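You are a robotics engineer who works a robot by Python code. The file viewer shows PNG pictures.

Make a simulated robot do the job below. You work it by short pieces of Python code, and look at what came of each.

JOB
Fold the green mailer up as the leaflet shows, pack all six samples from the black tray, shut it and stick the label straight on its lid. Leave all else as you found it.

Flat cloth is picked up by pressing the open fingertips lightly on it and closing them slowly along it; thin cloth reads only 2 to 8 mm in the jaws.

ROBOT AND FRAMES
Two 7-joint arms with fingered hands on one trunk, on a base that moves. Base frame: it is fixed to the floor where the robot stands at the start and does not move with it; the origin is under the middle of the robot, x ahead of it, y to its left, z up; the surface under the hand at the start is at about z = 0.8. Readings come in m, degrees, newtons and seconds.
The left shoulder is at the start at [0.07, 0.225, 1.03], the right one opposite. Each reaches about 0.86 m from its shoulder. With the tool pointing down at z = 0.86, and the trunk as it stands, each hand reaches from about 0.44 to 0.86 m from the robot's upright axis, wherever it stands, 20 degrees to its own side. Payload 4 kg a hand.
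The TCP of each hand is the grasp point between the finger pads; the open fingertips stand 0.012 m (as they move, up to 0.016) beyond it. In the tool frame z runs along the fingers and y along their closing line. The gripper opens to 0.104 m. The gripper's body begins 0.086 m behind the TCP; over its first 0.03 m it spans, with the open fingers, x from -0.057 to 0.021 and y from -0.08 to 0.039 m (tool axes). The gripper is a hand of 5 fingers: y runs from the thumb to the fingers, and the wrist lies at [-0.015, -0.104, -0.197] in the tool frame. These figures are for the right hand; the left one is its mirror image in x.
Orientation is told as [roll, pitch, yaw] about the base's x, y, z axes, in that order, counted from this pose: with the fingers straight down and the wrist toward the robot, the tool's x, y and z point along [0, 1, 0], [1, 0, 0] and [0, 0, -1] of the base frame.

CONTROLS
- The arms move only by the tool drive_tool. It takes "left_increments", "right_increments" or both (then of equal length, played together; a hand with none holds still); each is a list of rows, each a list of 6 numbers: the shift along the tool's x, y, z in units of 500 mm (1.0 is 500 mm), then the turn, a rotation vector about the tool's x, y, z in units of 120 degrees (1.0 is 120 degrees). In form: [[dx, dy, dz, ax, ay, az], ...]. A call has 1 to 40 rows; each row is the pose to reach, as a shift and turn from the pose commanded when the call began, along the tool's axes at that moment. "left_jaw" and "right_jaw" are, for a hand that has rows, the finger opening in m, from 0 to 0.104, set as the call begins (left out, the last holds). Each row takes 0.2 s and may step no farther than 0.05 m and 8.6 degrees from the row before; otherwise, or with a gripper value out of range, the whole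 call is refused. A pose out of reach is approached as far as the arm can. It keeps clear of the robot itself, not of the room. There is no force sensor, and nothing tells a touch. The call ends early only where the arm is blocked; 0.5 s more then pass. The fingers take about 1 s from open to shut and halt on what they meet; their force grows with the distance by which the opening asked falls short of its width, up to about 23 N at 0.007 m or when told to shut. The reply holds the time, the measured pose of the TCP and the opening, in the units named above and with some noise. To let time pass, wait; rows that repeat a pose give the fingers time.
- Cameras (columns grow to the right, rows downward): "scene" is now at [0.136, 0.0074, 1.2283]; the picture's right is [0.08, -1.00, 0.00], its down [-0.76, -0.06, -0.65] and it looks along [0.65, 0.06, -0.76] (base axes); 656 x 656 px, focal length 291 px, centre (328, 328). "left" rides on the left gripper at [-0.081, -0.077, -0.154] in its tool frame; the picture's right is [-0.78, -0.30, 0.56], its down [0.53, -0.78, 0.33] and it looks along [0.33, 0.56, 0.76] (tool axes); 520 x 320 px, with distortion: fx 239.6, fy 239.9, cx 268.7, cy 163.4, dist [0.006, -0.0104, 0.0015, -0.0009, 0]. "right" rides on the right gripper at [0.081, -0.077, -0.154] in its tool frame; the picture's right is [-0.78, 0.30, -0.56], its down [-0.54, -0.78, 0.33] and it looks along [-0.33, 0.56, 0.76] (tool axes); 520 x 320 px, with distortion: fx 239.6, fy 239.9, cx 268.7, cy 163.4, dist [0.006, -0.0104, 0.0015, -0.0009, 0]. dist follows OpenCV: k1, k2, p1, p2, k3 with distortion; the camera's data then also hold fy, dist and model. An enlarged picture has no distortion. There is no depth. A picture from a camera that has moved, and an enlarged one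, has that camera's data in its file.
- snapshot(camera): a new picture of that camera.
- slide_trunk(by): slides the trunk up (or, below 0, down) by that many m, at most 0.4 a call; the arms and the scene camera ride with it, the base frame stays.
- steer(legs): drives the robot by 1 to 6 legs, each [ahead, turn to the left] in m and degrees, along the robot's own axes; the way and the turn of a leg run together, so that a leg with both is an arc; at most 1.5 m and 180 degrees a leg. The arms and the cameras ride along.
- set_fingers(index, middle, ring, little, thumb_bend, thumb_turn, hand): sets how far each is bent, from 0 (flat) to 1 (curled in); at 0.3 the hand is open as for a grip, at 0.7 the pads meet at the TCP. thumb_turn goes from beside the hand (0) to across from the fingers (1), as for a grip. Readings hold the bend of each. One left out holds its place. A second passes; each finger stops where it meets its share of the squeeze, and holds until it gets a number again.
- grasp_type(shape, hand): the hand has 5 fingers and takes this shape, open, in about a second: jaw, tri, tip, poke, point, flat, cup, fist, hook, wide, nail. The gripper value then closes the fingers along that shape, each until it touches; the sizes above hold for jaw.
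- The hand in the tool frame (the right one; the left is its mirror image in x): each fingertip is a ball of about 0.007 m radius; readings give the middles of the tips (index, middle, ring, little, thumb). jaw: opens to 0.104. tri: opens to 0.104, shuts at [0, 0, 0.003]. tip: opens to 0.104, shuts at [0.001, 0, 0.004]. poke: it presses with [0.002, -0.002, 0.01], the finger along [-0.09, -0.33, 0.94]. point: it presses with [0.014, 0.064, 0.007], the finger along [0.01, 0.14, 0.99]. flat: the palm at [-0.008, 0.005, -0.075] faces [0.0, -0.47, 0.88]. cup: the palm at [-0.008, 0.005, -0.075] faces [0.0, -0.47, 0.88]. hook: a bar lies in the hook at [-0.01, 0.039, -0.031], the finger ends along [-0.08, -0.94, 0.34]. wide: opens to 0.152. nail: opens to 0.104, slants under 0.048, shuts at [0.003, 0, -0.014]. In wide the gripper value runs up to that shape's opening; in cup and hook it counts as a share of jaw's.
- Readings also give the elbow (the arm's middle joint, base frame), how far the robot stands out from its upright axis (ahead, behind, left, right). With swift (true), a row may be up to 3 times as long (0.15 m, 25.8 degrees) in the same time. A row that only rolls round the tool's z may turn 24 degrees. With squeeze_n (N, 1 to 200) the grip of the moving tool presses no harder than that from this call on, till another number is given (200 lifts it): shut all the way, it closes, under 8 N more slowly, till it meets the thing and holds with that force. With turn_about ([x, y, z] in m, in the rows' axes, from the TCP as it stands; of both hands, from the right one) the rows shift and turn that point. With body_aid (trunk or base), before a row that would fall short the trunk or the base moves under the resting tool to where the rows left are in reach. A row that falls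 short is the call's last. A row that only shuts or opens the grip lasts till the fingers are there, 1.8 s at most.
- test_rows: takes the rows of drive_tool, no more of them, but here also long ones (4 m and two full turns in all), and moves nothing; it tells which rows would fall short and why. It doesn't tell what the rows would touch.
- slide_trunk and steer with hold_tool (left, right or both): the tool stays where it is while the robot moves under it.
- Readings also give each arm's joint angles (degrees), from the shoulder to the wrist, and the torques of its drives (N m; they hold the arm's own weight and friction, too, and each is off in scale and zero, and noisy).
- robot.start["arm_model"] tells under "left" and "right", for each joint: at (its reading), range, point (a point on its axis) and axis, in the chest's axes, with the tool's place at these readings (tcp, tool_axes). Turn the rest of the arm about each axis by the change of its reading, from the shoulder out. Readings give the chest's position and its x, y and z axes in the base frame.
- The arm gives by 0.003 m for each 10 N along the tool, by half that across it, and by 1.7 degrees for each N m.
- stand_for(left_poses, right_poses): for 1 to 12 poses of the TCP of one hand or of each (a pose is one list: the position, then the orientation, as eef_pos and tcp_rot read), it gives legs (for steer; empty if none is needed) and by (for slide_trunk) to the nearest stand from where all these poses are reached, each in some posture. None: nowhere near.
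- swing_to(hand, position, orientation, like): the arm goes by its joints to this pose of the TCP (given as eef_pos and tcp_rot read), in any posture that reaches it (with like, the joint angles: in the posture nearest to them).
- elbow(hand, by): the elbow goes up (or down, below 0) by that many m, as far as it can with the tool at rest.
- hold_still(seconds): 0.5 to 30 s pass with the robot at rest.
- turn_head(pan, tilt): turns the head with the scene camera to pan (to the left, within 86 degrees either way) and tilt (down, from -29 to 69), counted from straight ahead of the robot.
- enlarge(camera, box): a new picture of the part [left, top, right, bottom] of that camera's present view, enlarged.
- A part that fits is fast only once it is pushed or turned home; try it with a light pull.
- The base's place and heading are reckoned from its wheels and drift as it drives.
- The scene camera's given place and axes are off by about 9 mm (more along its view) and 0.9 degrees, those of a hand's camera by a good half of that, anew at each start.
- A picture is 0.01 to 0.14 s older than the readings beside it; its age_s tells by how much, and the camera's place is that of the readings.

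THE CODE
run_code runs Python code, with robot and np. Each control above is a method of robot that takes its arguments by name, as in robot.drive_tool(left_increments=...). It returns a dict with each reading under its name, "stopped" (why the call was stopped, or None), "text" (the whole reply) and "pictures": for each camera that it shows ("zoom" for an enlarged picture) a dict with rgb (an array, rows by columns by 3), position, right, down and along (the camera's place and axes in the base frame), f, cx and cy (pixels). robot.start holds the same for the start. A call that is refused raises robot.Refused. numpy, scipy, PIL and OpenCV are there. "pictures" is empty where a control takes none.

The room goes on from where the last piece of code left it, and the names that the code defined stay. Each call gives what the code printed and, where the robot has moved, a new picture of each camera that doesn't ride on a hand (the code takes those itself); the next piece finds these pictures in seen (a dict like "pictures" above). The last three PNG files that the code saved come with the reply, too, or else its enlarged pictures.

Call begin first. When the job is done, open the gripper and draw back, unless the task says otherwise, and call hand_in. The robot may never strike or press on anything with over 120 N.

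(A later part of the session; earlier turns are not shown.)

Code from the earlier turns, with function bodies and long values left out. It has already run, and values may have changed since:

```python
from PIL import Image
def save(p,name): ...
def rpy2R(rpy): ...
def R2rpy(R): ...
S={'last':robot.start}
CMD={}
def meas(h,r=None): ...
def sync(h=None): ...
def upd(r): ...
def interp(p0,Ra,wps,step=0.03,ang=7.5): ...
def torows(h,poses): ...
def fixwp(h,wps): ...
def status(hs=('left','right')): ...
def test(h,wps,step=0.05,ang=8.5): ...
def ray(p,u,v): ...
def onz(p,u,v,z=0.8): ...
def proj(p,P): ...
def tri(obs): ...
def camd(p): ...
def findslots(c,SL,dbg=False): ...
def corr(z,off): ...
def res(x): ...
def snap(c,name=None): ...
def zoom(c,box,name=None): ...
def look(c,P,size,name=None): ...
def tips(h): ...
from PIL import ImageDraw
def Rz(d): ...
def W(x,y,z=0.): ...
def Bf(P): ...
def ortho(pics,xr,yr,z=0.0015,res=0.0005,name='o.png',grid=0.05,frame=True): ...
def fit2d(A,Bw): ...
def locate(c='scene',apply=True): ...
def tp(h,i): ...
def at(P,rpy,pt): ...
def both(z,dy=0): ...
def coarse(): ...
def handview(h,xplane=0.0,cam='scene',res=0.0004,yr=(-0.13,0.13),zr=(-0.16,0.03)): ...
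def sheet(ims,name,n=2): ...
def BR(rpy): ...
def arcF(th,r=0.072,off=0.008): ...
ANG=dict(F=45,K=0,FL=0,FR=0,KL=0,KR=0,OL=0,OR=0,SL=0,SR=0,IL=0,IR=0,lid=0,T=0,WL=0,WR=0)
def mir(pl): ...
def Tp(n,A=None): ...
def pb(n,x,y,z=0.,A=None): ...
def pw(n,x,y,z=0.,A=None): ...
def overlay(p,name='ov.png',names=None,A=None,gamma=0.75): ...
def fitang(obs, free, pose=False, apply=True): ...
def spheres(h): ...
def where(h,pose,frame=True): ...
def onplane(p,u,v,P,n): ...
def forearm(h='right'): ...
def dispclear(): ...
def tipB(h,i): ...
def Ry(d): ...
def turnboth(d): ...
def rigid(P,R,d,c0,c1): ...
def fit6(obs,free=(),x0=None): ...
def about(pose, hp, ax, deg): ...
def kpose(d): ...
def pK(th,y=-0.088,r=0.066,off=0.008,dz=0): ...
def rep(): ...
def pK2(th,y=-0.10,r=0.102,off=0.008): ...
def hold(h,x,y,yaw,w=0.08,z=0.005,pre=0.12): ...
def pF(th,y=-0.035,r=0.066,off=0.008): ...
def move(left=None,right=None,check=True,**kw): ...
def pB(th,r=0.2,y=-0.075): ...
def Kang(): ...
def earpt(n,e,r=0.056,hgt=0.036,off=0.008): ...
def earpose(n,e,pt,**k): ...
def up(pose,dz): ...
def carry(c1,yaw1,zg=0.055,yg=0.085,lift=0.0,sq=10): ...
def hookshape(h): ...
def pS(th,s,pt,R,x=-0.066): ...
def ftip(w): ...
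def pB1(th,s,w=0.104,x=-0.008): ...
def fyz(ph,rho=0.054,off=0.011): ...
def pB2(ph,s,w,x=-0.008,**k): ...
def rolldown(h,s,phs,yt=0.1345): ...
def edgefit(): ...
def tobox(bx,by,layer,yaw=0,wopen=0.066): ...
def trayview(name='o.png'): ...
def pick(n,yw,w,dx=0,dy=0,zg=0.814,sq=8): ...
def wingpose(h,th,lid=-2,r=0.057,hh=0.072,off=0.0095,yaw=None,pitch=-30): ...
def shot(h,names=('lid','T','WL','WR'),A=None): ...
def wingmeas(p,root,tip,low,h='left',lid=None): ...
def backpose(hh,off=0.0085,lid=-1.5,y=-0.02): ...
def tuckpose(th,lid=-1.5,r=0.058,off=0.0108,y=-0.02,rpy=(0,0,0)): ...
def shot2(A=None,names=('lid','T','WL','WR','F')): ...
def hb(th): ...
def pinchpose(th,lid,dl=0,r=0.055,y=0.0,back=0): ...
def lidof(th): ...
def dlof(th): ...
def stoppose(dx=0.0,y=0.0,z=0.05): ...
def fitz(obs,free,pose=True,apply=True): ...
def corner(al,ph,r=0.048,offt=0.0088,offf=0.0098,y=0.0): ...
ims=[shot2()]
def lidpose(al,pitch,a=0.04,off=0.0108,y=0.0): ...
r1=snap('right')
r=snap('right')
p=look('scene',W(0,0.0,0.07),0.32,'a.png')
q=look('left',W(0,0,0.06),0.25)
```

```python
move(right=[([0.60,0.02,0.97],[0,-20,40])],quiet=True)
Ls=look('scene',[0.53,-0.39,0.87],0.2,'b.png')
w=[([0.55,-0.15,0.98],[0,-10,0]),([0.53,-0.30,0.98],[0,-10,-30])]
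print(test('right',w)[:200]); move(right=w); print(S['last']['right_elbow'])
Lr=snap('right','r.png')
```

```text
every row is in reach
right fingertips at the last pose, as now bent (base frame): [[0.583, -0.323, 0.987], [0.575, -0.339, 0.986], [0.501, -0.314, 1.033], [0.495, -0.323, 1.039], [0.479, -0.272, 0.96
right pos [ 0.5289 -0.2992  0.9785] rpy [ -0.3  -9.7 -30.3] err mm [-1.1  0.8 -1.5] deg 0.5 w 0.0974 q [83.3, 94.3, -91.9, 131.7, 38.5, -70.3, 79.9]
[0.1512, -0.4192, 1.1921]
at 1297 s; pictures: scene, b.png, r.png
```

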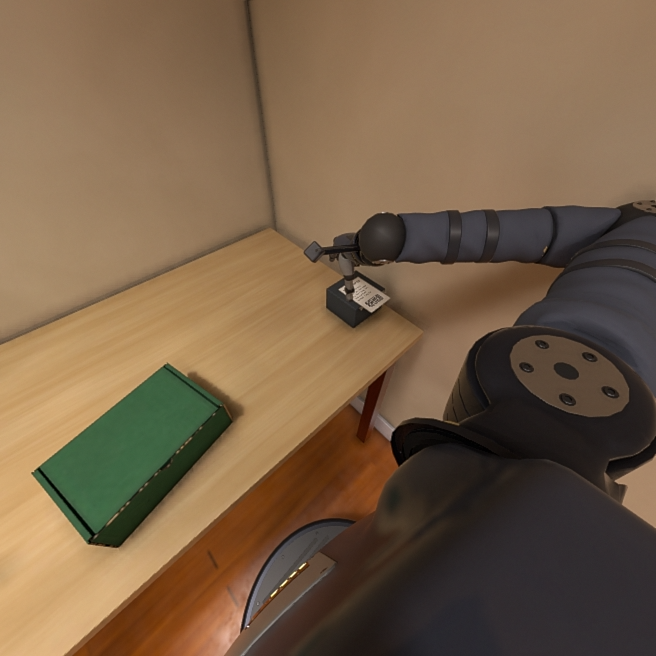

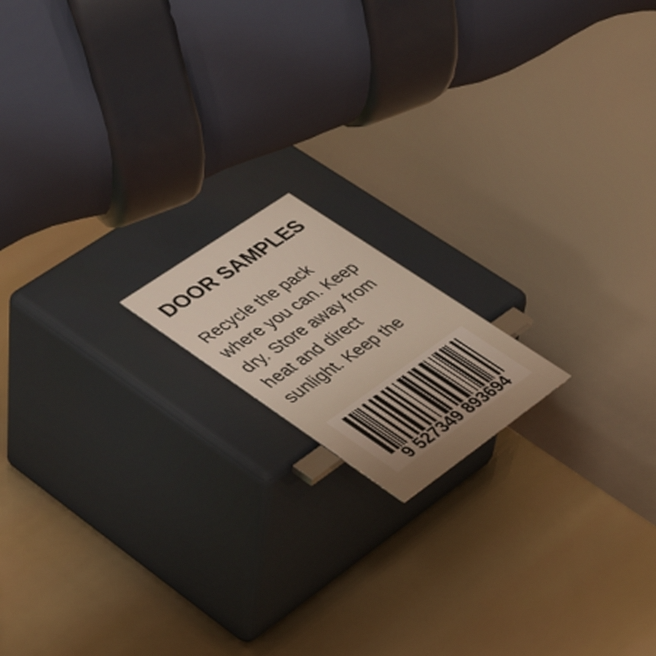

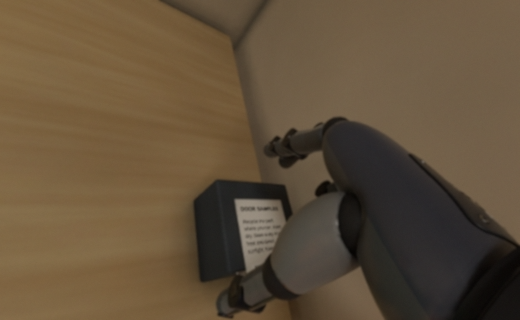

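```python
move(right=[([0.56,-0.18,1.02],[0,-20,-10])],left=[([0.56,0.52,1.04],[0,-20,-50])],quiet=True)
Ls1=look('scene',[0.53,-0.39,0.87],0.2)
upd(robot.steer(legs=[[-0.14,0]])); sync()
upd(robot.slide_trunk(by=-0.10)); sync(); status(); r=S['last']; print(r['robot x, y, heading'],r['chest position'],r['right_elbow'])
upd(robot.turn_head(pan=-40,tilt=38))
Ls2=look('scene',[0.53,-0.39,0.87],0.2,'b.png')
Lr=snap('right','r.png')
```

```text
left pos [0.424  0.5183 0.9397] rpy [  0.  -20.3 -50.2] err mm [0. 0. 0.] deg 0.0 w 0.0961 q [60.2, 90.2, -61.5, 100.9, 135.9, -49.3, -58.8]
right pos [ 0.4205 -0.1816  0.9211] rpy [ -0.2 -19.8 -10.2] err mm [0. 0. 0.] deg 0.0 w 0.0974 q [84.2, 84.0, -90.2, 140.4, 29.3, -69.7, 80.0]
[-0.0618, 0.1317, 0.9] [-0.0602, 0.133, 1.0971] [0.0708, -0.4158, 1.0892]
at 1307 s; pictures: scene, b.png, r.png
```

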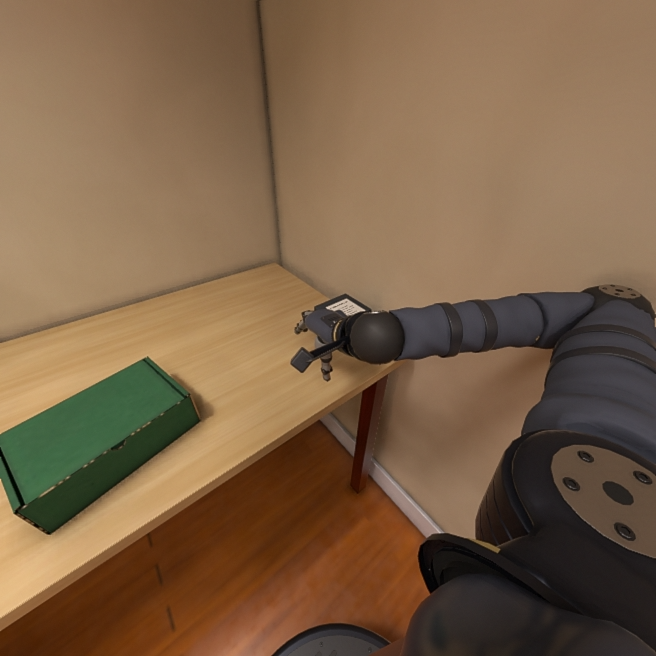

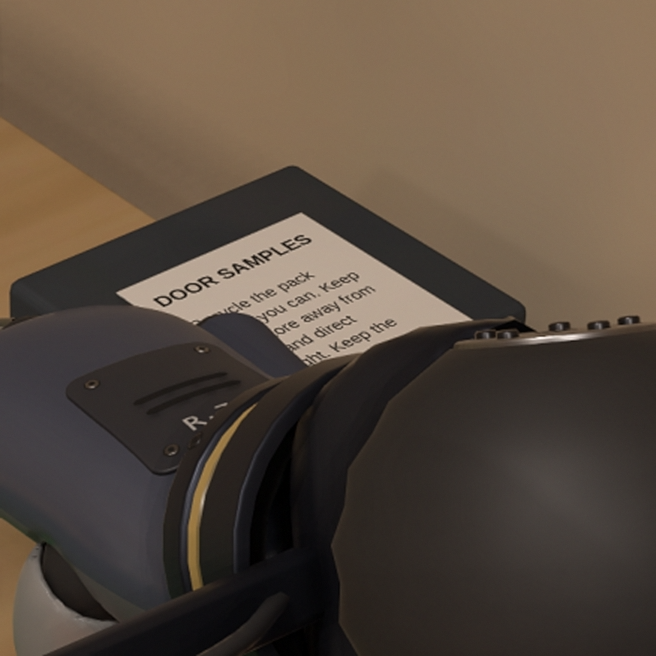

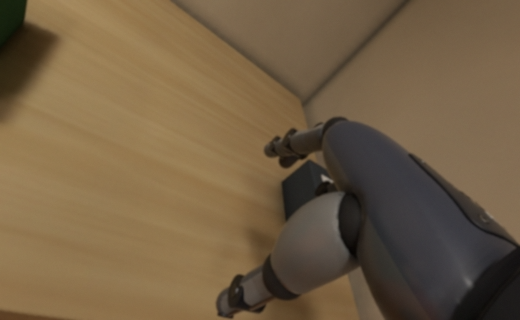

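```python
w=[([0.40,-0.30,0.95],[0,-40,-5]),([0.40,-0.40,0.95],[0,-50,0])]
print(test('right',w+[([0.40,-0.39,0.875],[0,-80,0]),[0.48,-0.39,0.872],[0.45,-0.39,0.95],([0.45,-0.1,0.95],[0,-75,5]),([0.52,0.18,0.92],[0,-70,12])])[:400])
move(right=w,rj=0.03); print(S['last']['right_elbow'])
Lr1=snap('right'); Ls3=look('scene',[0.53,-0.39,0.87],0.2,'b.png')
Image.fromarray((255*(Lr1['rgb']/255.)**0.7).astype(np.uint8)).resize((1040,640),Image.LANCZOS).save('r.png')
```

```text
every row is in reach
right fingertips at the last pose, as now bent (base frame): [[0.54, 0.193, 0.972], [0.545, 0.176, 0.973], [0.472, 0.144, 0.93], [0.469, 0.132, 0.932], [0.502, 0.176, 0.862]]
right pos [ 0.402  -0.4011  0.9476] rpy [  0. -50.   0.] err mm [ 2.  -1.1 -2.4] deg 0.0 w 0.0302 q [115.4, 122.5, -121.2, 114.8, -23.9, 2.8, 97.7]
[-0.1231, -0.3835, 1.015]
at 1311 s; pictures: scene, b.png, r.png
```

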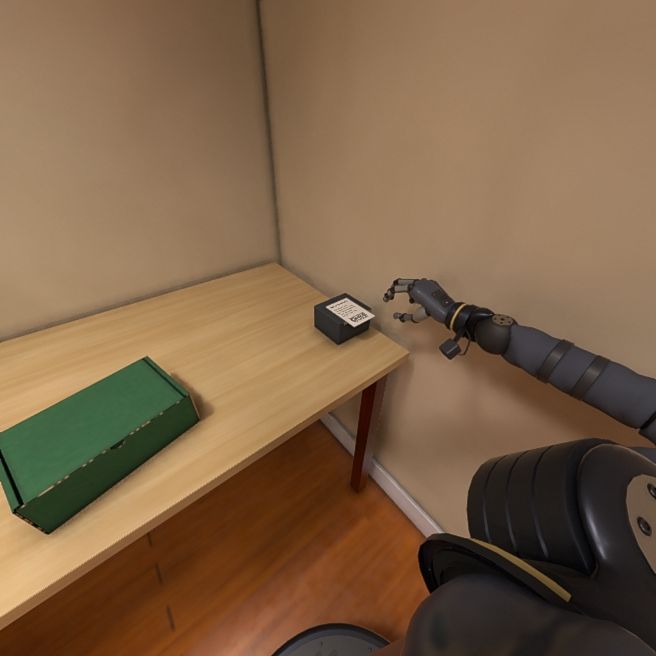

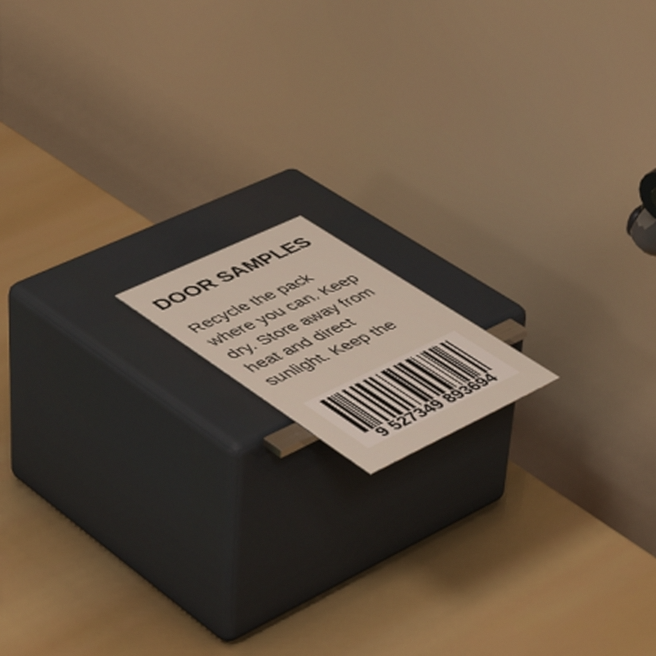

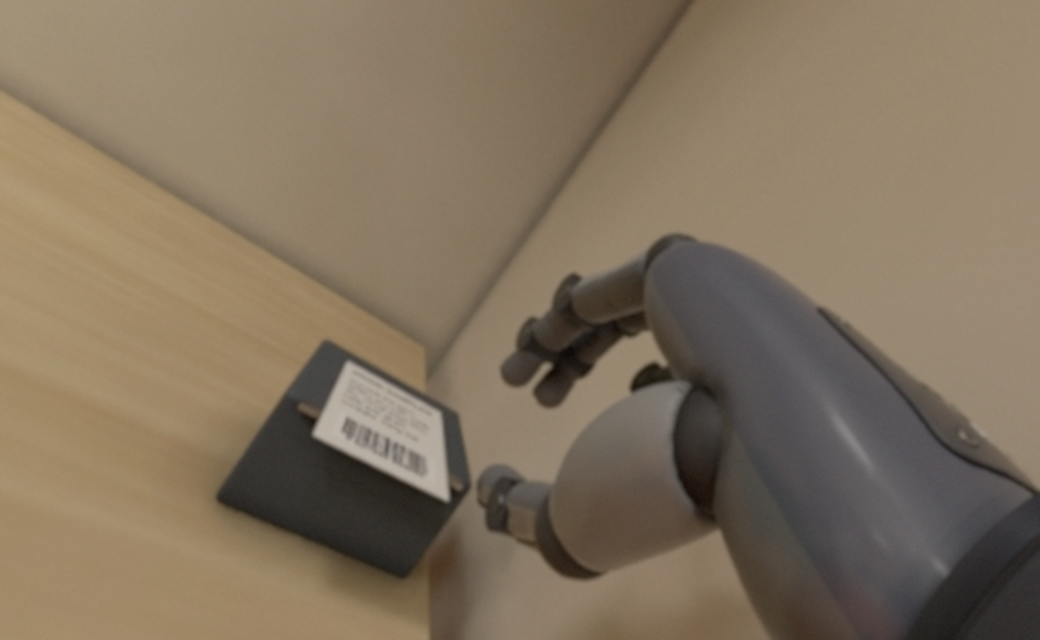

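```python
c3=[(115,295),(301,215),(559,378),(371,474)]; cr=[(348,361),(441,410),(449,503),(312,435)]; c0=[(120,301),(289,193),(572,377),(405,502)]
LC=[]
for a,b,c in zip(c3,cr,c0):
    X,e=tri([(Ls3,*a),(Lr1,b[0]/2,b[1]/2)]); X2,e2=tri([(Ls3,*a),(Ls,*c)]); print(X,e,X2,e2); LC.append(X)
LC=np.array(LC); z=LC[:,2].mean()
for pic,cc in ((Ls3,c3),(Ls,c0),(Lr1,np.array(cr)/2)):
    Q=np.array([onz(pic,*a,z) for a in cc]); print(Q.mean(0),[round(np.linalg.norm(Q[i]-Q[(i+1)%4]),4) for i in range(4)],np.degrees(np.arctan2(*((Q[0]+Q[1]-Q[2]-Q[3])[[1,0]]))).round(2),np.degrees(np.arctan2(*((Q[0]-Q[1]-Q[2]+Q[3])[[1,0]]))).round(2))
print('bar',onz(Ls3,264,439,z-0.001),onz(Ls3,281,449,z-0.001),onz(Ls3,526,329,z-0.001),'base',onz(Ls3,229,642,0.7995),onz(Ls3,503,500,0.7995),onz(Ls3,12,478,0.7995))
ps=snap('scene'); print('table corner',onz(ps,409,353,0.7995))
```

```text
[ 0.5791 -0.3457  0.8768] [0.3, 0.3] [ 0.5765 -0.3447  0.8795] [1.0, 1.0]
[ 0.5753 -0.4189  0.8795] [0.0, 0.0] [ 0.5747 -0.4191  0.8802] [0.8, 0.8]
[ 0.4649 -0.4199  0.8759] [0.6, 0.6] [ 0.462  -0.4175  0.8799] [0.9, 0.9]
[ 0.4648 -0.3439  0.8767] [0.5, 0.5] [ 0.4635 -0.3436  0.8789] [0.9, 0.9]
[ 0.5215 -0.3826  0.8772] [np.float64(0.0759), np.float64(0.1137), np.float64(0.0753), np.float64(0.114)] -0.94 89.37
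[ 0.5207 -0.3846  0.8772] [np.float64(0.0752), np.float64(0.1136), np.float64(0.0751), np.float64(0.1139)] -0.87 89.08
[ 0.5208 -0.3819  0.8772] [np.float64(0.0756), np.float64(0.1208), np.float64(0.0746), np.float64(0.1142)] -1.15 91.32
bar [ 0.4966 -0.3327  0.8762] [ 0.4901 -0.3333  0.8762] [ 0.489  -0.4316  0.8762] base [ 0.5019 -0.3279  0.7995] [ 0.4991 -0.4432  0.7995] [ 0.6072 -0.3265  0.7995]
table corner [ 0.3627 -0.4529  0.7995]
at 1311 s; pictures: none, as the robot has not moved
```

```python
move(right=[([0.425,-0.375,0.885],[0,-62,-0.9])],quiet=True)
Lr2=look('right',[0.48,-0.38,0.878],0.12)
move(right=[([0.435,-0.381,0.8785],[0,-82,-0.9])]); print(S['last']['right_elbow'],where('right',meas('right'),False))
Lr3=look('right',[0.48,-0.38,0.878],0.12)
ims=[]
for i in (Lr2,Lr3):
    im=Image.fromarray((255*(i['rgb']/255.)**0.7).astype(np.uint8)).resize((1040,640),Image.LANCZOS); d=ImageDraw.Draw(im)
    for P in ([0.4635,-0.3437,0.8785],[0.4625,-0.419,0.8785]):
        u,v=proj(i,np.array(P))[0]*2; d.ellipse([u-3,v-3,u+3,v+3],outline=(255,0,0))
    ims.append(im)
sheet(ims,'r.png',1); Ls4=look('scene',[0.47,-0.39,0.87],0.2,'b.png')
```

```text
Traceback (most recent call last):
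  File "code180", line 3, in <module>
    move(right=[([0.435,-0.381,0.8785],[0,-82,-0.9])]); print(S['last']['right_elbow'],where('right',meas('right'),False))
    ~~~~^^^^^^^^^^^^^^^^^^^^^^^^^^^^^^^^^^^^^^^^^^^^^^
  File "code82", line 8, in move
    if 'every row is in reach' not in t: raise RuntimeError('unreachable: '+t.split('\n')[0])
                                         ^^^^^^^^^^^^^^^^^^^^^^^^^^^^^^^^^^^^^^^^^^^^^^^^^^^^
RuntimeError: unreachable: right hand would fall short: row 2, 3 (row 2: joint 2, 3 at its end (1 is at the shoulder); short by 0.005 m and 7.0 degrees; another posture of the arm reaches the last pose; with body_aid the robot looks for a place from which the rows are in reach)
at 1313 s; pictures: scene, 2003_zoom.png
```

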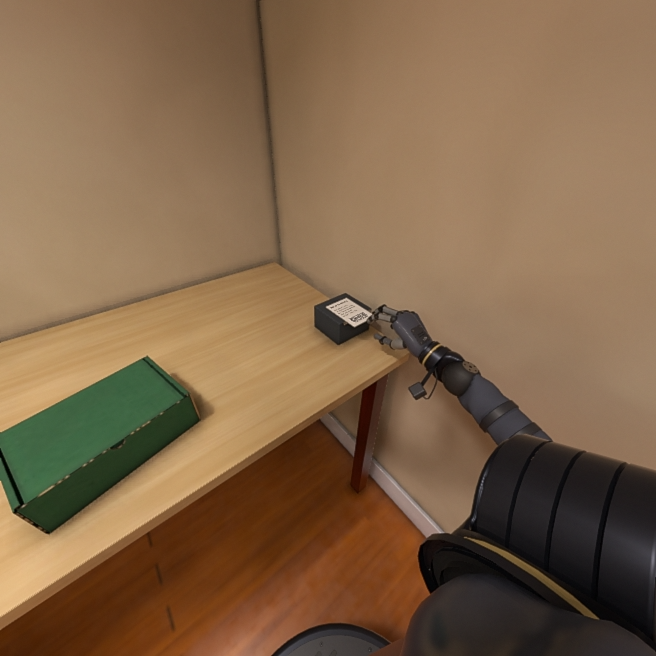

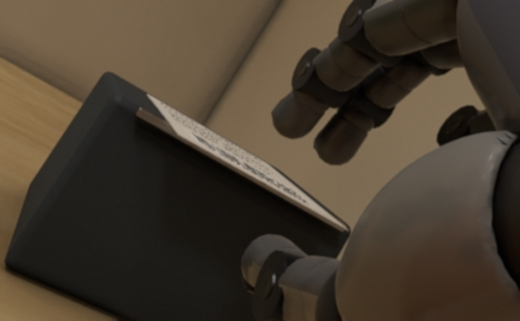

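```python
status(['right']); print(S['last']['right_elbow'])
for P in ([0.4635,-0.3437,0.8785],[0.4625,-0.419,0.8785],[0.578,-0.3457,0.8785]): print(proj(Lr2,np.array(P)))
print(tri([(Ls3,371,474),(Lr2,176,134)]),tri([(Ls3,115,295),(Lr2,146,93)]))
w=[([0.40,-0.36,0.93],[0,-55,0]),([0.48,-0.18,0.96],[0,-55,0]),([0.52,-0.12,0.94],[0,-65,0])]
print(test('right',w)[:300]); move(right=w); print(S['last']['right_elbow'])
r=upd(robot.elbow(hand='right',by=-0.15)); print(r['text'][:200]); sync('right'); status(['right']); print(S['last']['right_elbow'])
```

```text
right pos [ 0.425  -0.3754  0.883 ] rpy [  0.2 -61.9  -1.2] err mm [ 0.  -0.4 -2. ] deg 0.2 w 0.0302 q [150.3, 142.9, -145.3, 108.1, -32.2, 12.5, 79.7]
[-0.0987, -0.3034, 0.861]
[[186.5307 120.2062]]
[[359.6187 221.113 ]]
[[152.0703  84.7685]]
(array([ 0.4675, -0.3454,  0.8736]), [1.6, 1.6]) (array([ 0.5818, -0.347 ,  0.874 ]), [1.3, 1.3])
every row is in reach
right fingertips at the last pose, as now bent (base frame): [[0.533, -0.112, 0.957], [0.533, -0.129, 0.957], [0.467, -0.145, 0.955], [0.461, -0.156, 0.958], [0.514, -0.12, 0.918]]
right pos [ 0.5206 -0.1198  0.9392] rpy [  0.3 -65.   -0.6] err mm [ 0.6  0.2 -0.8] deg 0.4 w 0.0302 q [89.7, 63.1, -125.7, 124.6, -43.8, -77.7, 123.5]
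[0.1811, -0.3747, 1.083]
time_s: 1317.7
left_eef_pos: [0.4239, 0.519, 0.9393]
left_tcp_rot: [0.0, -20.3, -50.2]
left_gripper_width: 0.0961
left_shape: point
left_bend: [0.29, 1.0, 1.0, 1.0, 0.99, 0.87]
left_fingertips: [[-0.0
right pos [ 0.5211 -0.1205  0.9389] rpy [  0.2 -64.9  -0.3] err mm [0. 0. 0.] deg 0.0 w 0.0302 q [20.2, 59.6, -43.3, 124.7, -48.4, -52.6, 97.8]
[0.0934, -0.3691, 0.9361]
at 1318 s; pictures: scene
```

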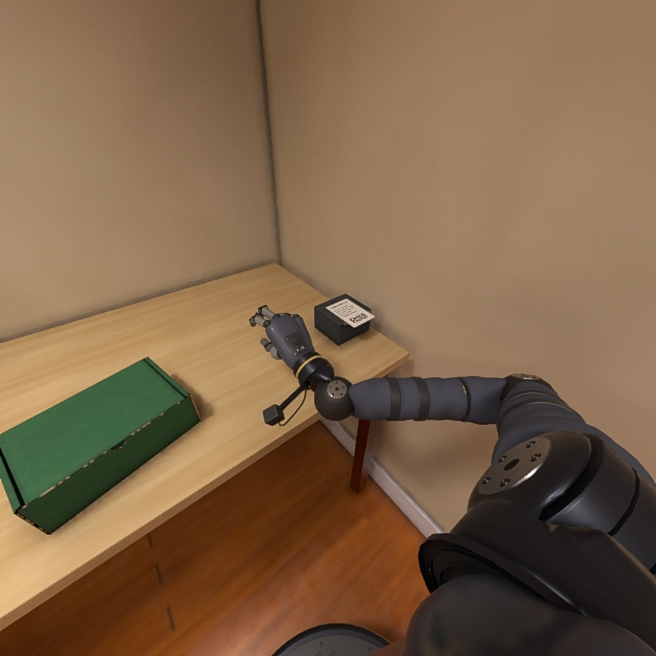

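```python
print(tri([(Lr1,156,217.5),(Lr2,176,134)]),tri([(Lr1,174,180.5),(Lr2,146,93)]),tri([(Lr1,224.5,251.5),(Lr2,346,233)]))
r=upd(robot.elbow(hand='right',by=-0.08)); sync('right'); status(['right']); print(S['last']['right_elbow'])
w=[([0.46,-0.20,0.93],[0,-72,0]),([0.41,-0.28,0.91],[0,-76,-0.9]),([0.41,-0.381,0.885],[0,-80,-0.9]),([0.435,-0.381,0.876],[0,-80,-0.9])]
print(test('right',w+[[0.475,-0.381,0.875]])[:300])
```

```text
(array([ 0.4719, -0.3447,  0.8724]), [0.5, 0.5]) (array([ 0.589 , -0.3466,  0.873 ]), [0.5, 0.5]) (array([ 0.4729, -0.4229,  0.8713]), [0.1, 0.1])
right pos [ 0.5213 -0.12    0.9385] rpy [  0.3 -64.8  -0.4] err mm [0. 0. 0.] deg 0.0 w 0.0302 q [4.8, 43.9, -20.1, 124.6, -44.1, -38.5, 79.2]
[0.0568, -0.3167, 0.8548]
every row is in reach
right fingertips at the last pose, as now bent (base frame): [[0.482, -0.373, 0.897], [0.482, -0.39, 0.897], [0.419, -0.406, 0.878], [0.412, -0.416, 0.879], [0.474, -0.381, 0.854]]
at 1319 s; pictures: scene
```

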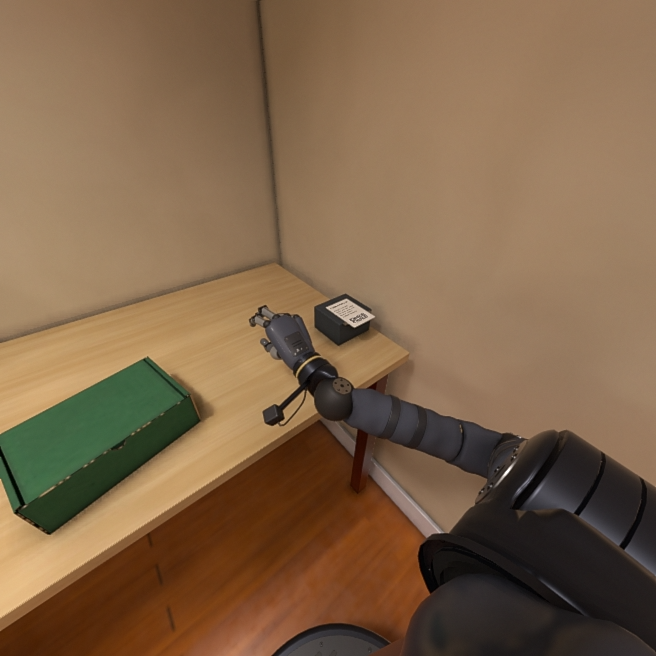

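```python
w=[([0.46,-0.20,0.93],[0,-72,0]),([0.41,-0.28,0.91],[0,-76,-0.9]),([0.41,-0.381,0.885],[0,-78,-0.9]),([0.44,-0.383,0.874],[0,-78,-0.9])]
move(right=w,step=0.02); print(S['last']['right_elbow'],where('right',meas('right'),False))
Lr3=look('right',[0.48,-0.38,0.874],0.12)
im=Image.fromarray((255*(Lr3['rgb']/255.)**0.7).astype(np.uint8)).resize((1040,640),Image.LANCZOS); d=ImageDraw.Draw(im)
for P in ([0.4719,-0.3447,0.8724],[0.4715,-0.421,0.8724]):
    u,v=proj(Lr3,np.array(P))[0]*2; d.ellipse([u-3,v-3,u+3,v+3],outline=(255,0,0))
im.save('r.png'); Ls4=look('scene',[0.47,-0.39,0.87],0.2)
im=Image.fromarray(Ls4['rgb']); d=ImageDraw.Draw(im)
for P in tips('right')[[0,1,4]]:
    u,v=proj(Ls4,P)[0]; rr=0.007*Ls4['f']/np.dot(P-Ls4['position'],Ls4['along']); d.ellipse([u-rr,v-rr,u+rr,v+rr],outline=(255,0,0))
im.save('b.png')
```

```text
right pos [ 0.4404 -0.3847  0.8751] rpy [ -1.5 -78.2   0.8] err mm [ 0.4 -1.7  1.1] deg 0.4 w 0.0302 q [-33.8, 74.0, -5.2, 93.8, -101.9, -63.3, 172.6]
[-0.0195, -0.4097, 1.0072] {'wrist': array([ 0.226, -0.398,  0.814]), 'flange': array([ 0.292, -0.398,  0.843]), 'cam': array([ 0.275, -0.302,  0.831]), 'palm': array([ 0.33 , -0.398,  0.878]), 'palm2': array([ 0.361, -0.399,  0.912])}
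at 1323 s; pictures: scene, r.png, b.png
```

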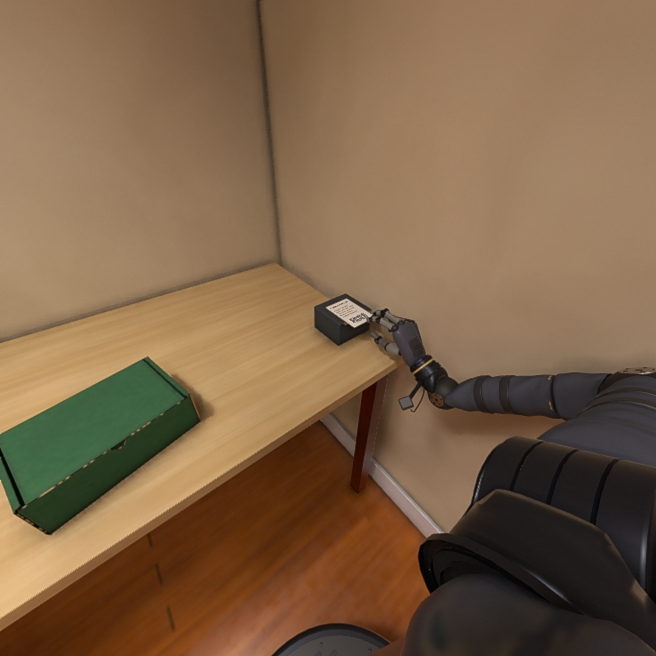

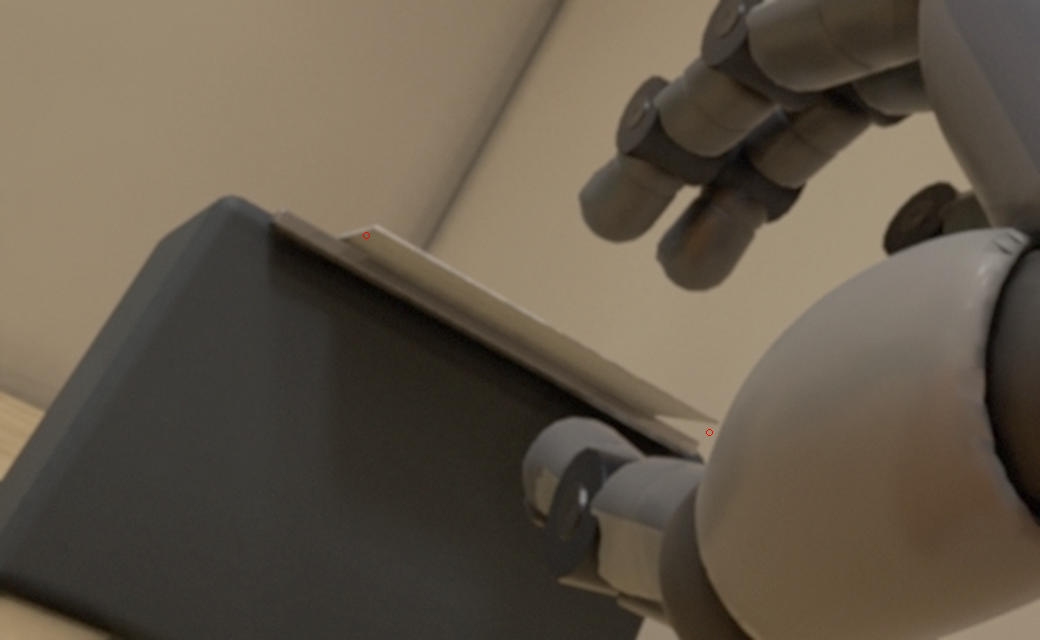

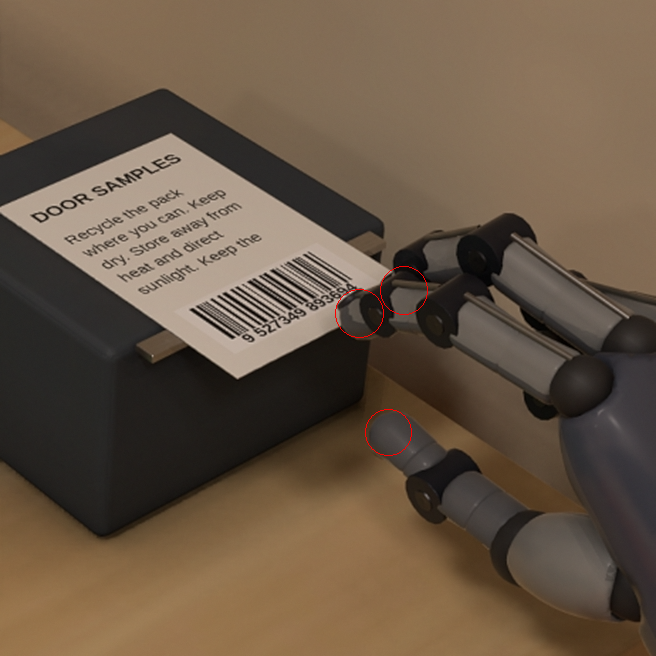

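```python
print(tri([(Ls4,238,378),(Lr3,189,112.5)]),tri([(Ls4,238,378),(Lr3,189,112.5),(Lr2,176,134),(Lr1,156,217.5)]))
print(tri([(Ls4,137,342),(Lr3,137,107)]),tri([(Ls4,153,354),(Lr3,143,104.5)]))
cmd=CMD['right']
r=upd(robot.elbow(hand='right',by=-0.14)); status(['right']); print(S['last']['right_elbow'])
Q=np.array([onz(Ls3,*a,0.875) for a in c3]); print(Q,Q.mean(0))
print(test('right',[[0.477,-0.384,0.875]])[:200])
```

```text
(array([ 0.4671, -0.3455,  0.8746]), [1.2, 1.2]) (array([ 0.4672, -0.3447,  0.8742]), [2.1, 0.3, 1.7, 1.1])
(array([ 0.4997, -0.3344,  0.8736]), [1.6, 1.6]) (array([ 0.4921, -0.3345,  0.8739]), [1.2, 1.2])
right pos [ 0.4401 -0.3844  0.875 ] rpy [ -1.4 -78.2   0.8] err mm [ 0.1 -1.4  1. ] deg 0.5 w 0.0302 q [-34.0, 74.1, -5.1, 93.9, -101.8, -63.2, 172.5]
[-0.0178, -0.4085, 1.0073]
[[ 0.5815 -0.3478  0.875 ]
 [ 0.5805 -0.424   0.875 ]
 [ 0.4663 -0.4218  0.875 ]
 [ 0.467  -0.3462  0.875 ]] [ 0.5238 -0.385   0.875 ]
every row is in reach
right fingertips at the last pose, as now bent (base frame): [[0.485, -0.376, 0.897], [0.485, -0.393, 0.897], [0.421, -0.409, 0.88], [0.414, -0.419, 0.881], [0.475, -0.384, 0.854
at 1324 s; pictures: scene
```

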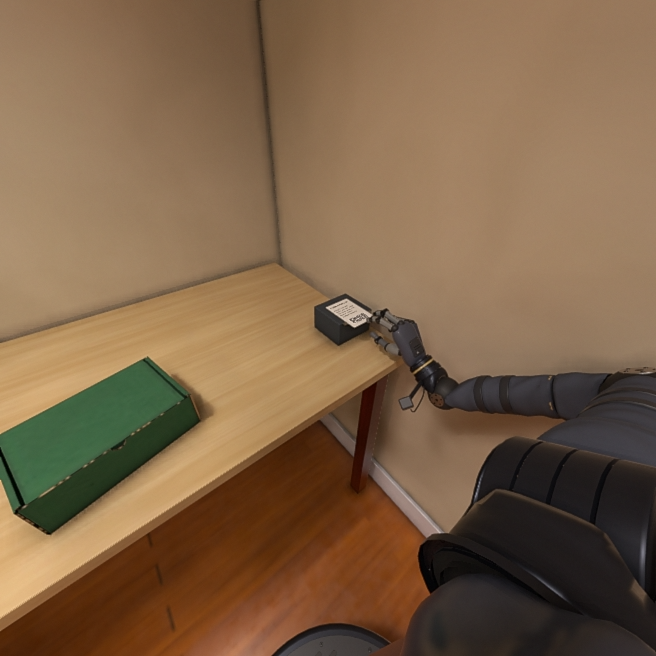

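```python
G=np.array([0.4755,-0.3835,0.876])
print(test('right',[G,G+[-0.01,0,0.02],G+[-0.03,0,0.05],(G+[-0.03,0.15,0.08],[0,-75,3]),([0.48,0.0,0.97],[0,-72,8]),([0.50,0.175,0.93],[0,-70,12])])[:200])
def lshot():
    s=look('scene',meas('right')[0]+[0.035,0,0],0.2); r=look('right',meas('right')[0]+[0.03,0,0],0.14)
    out=Image.new('RGB',(656,656+404)); out.paste(Image.fromarray((255*(s['rgb']/255.)**0.8).astype(np.uint8)),(0,0)); out.paste(Image.fromarray((255*(r['rgb']/255.)**0.7).astype(np.uint8)).resize((656,404),Image.LANCZOS),(0,656)); return out,s,r
move(right=[G],step=0.008); a=lshot()
move(right=[CMD['right']]*3,rj=0,squeeze_n=14); print(S['last']['right_fingertips']); b=lshot()
move(right=[G+[-0.004,0,0.006]],step=0.002); c=lshot()
sheet([a[0],b[0],c[0]],'z.png',3); print(S['last']['right_fingertips'])
```

```text
every row is in reach
right fingertips at the last pose, as now bent (base frame): [[0.508, 0.185, 0.949], [0.511, 0.169, 0.949], [0.45, 0.139, 0.941], [0.446, 0.127, 0.943], [0.494, 0.174, 0.908]]
right pos [ 0.4749 -0.3849  0.878 ] rpy [ -1.7 -78.2   0.8] err mm [-0.6 -1.4  2. ] deg 0.4 w 0.0302 q [-14.0, 75.6, -23.2, 89.5, -99.1, -62.1, 172.5]
right pos [ 0.4763 -0.3837  0.8767] rpy [ -1.3 -78.3   0.5] err mm [ 0.8 -0.2  0.7] deg 0.4 w 0.0 q [-13.8, 75.4, -23.2, 89.4, -99.2, -62.0, 172.5]
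[[0.0101, 0.0032, 0.0045], [-0.0093, 0.0036, 0.0039], [-0.0234, -0.0065, -0.0591], [-0.036, -0.0085, -0.0644], [-0.0001, -0.007, 0.0034]]
right pos [ 0.471  -0.3833  0.8832] rpy [ -1.4 -78.2   0.7] err mm [-0.5  0.2  1.2] deg 0.4 w 0.0 q [-16.1, 77.4, -22.5, 91.0, -97.3, -63.4, 171.9]
[[0.0095, 0.0022, 0.0041], [-0.0089, 0.002, 0.0036], [-0.0252, -0.0034, -0.0662], [-0.0371, -0.0054, -0.0715], [-0.0002, -0.0069, 0.0026]]
at 1328 s; pictures: scene, z.png
```

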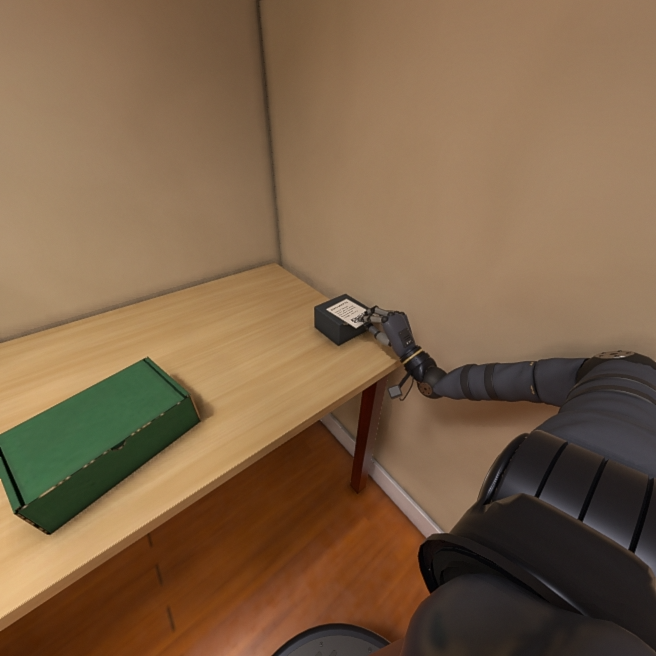

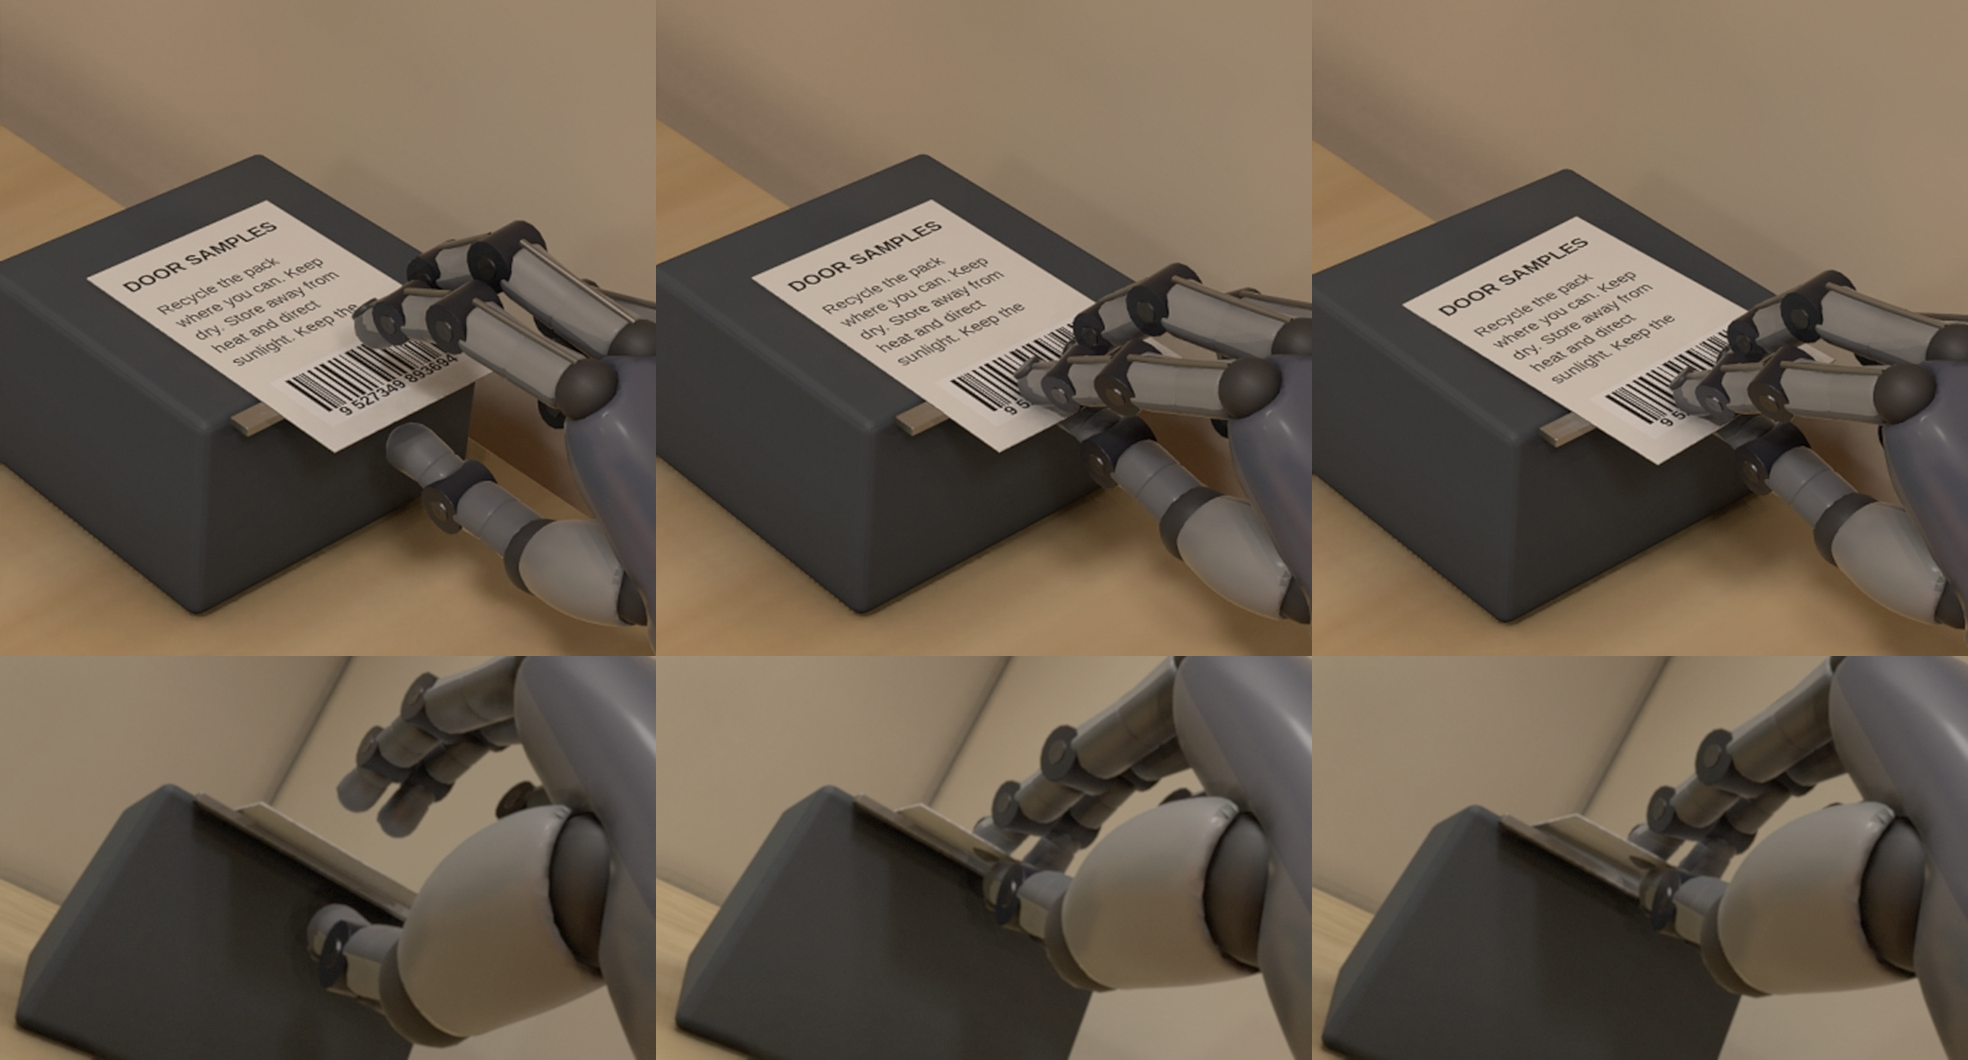

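```python
move(right=[G+[-0.008,0,0.018]],step=0.003,quiet=True); a=lshot()
move(right=[G+[-0.015,0,0.045]],step=0.005); b=lshot()
upd(robot.hold_still(seconds=2)); c=lshot()
sheet([a[0],b[0],c[0]],'z.png',3); print(S['last']['right_fingertips'])
```

```text
right pos [ 0.4596 -0.3836  0.921 ] rpy [ -1.5 -78.1   0.7] err mm [-0.9 -0.1  0. ] deg 0.4 w 0.0 q [-24.9, 91.2, -22.3, 98.2, -85.1, -72.8, 170.5]
[[0.0087, 0.0025, 0.0039], [-0.0089, 0.002, 0.0036], [-0.0252, -0.0034, -0.0662], [-0.0371, -0.0054, -0.0715], [-0.0002, -0.0069, 0.0026]]
at 1333 s; pictures: scene, z.png
```

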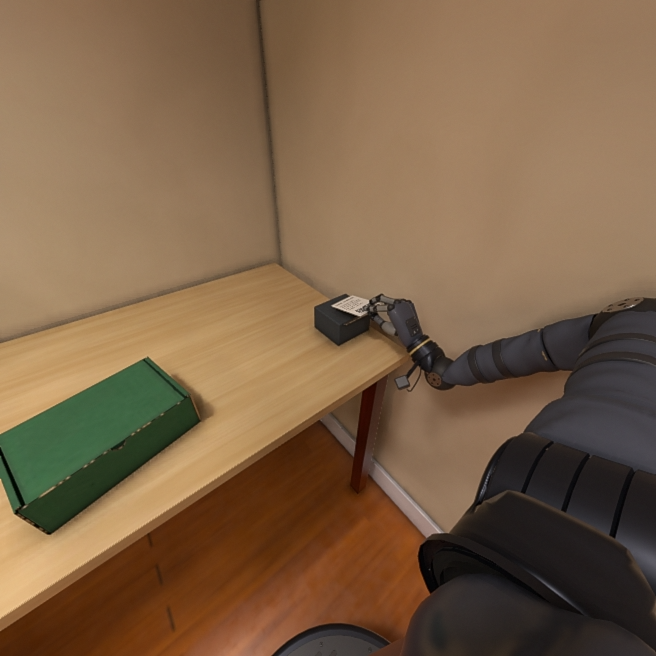

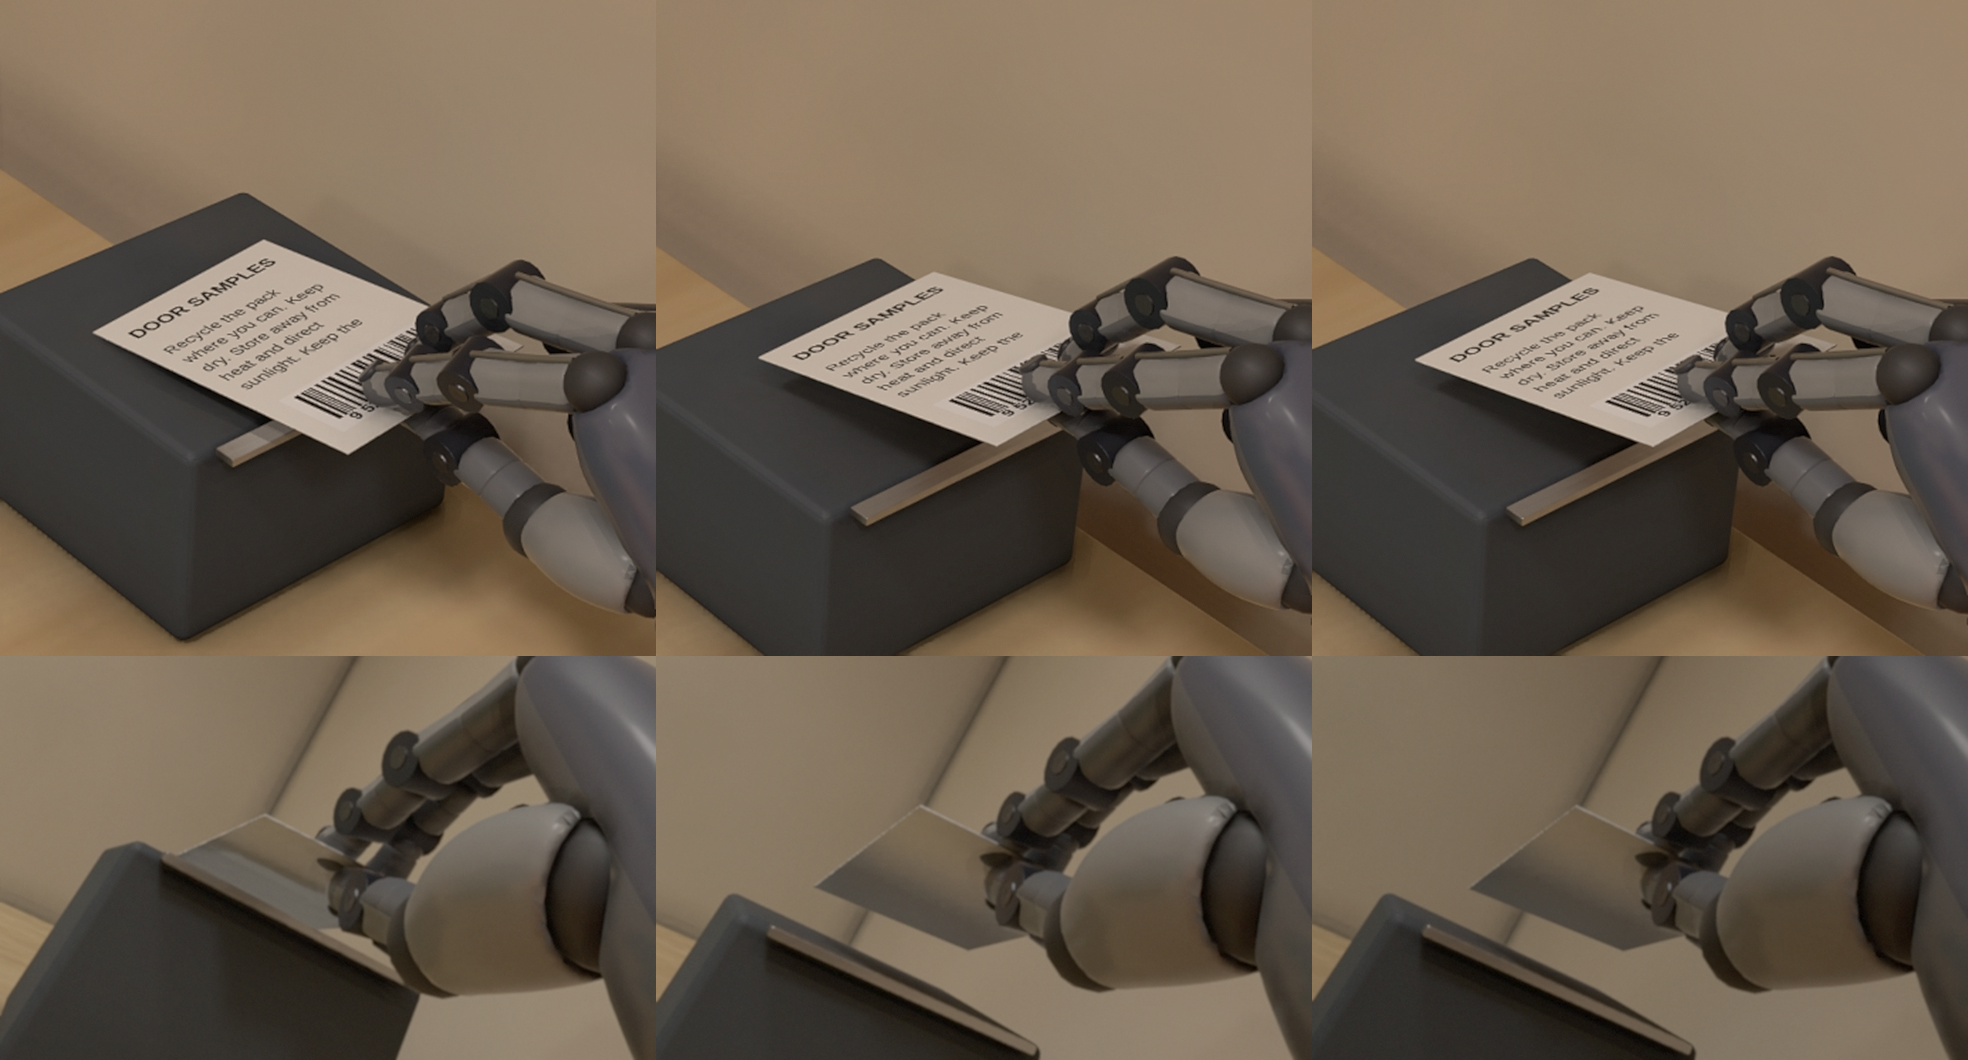

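```python
move(right=[(G+[-0.02,0.02,0.075],[0,-77,0]),(G+[-0.02,0.15,0.09],[0,-75,3]),([0.48,0.0,0.97],[0,-73,8])],step=0.02,ang=4); print(S['last']['right_elbow'])
upd(robot.turn_head(pan=0,tilt=40))
Bs=look('scene',W(0,0,0.07),0.32,'a.png'); overlay(Bs,'ov.png')
Ms=look('scene',meas('right')[0]+[0.04,0,-0.01],0.2); Mr=look('right',meas('right')[0]+[0.04,0,-0.01],0.14); Mpose=meas('right')
out=Image.new('RGB',(656+1040,656)); out.paste(Image.fromarray(Ms['rgb']),(0,0)); out.paste(Image.fromarray((255*(Mr['rgb']/255.)**0.7).astype(np.uint8)).resize((1040,640),Image.LANCZOS),(656,0)); out.save('z.png')
```

```text
right pos [0.4772 0.0012 0.9697] rpy [ -0.8 -73.1   9.3] err mm [-2.8  1.2 -0.3] deg 0.6 w 0.0 q [13.7, 40.2, -40.7, 130.5, -59.5, -46.5, 83.7]
[0.0911, -0.2947, 0.847]
at 1339 s; pictures: scene, a.png, ov.png, z.png
```

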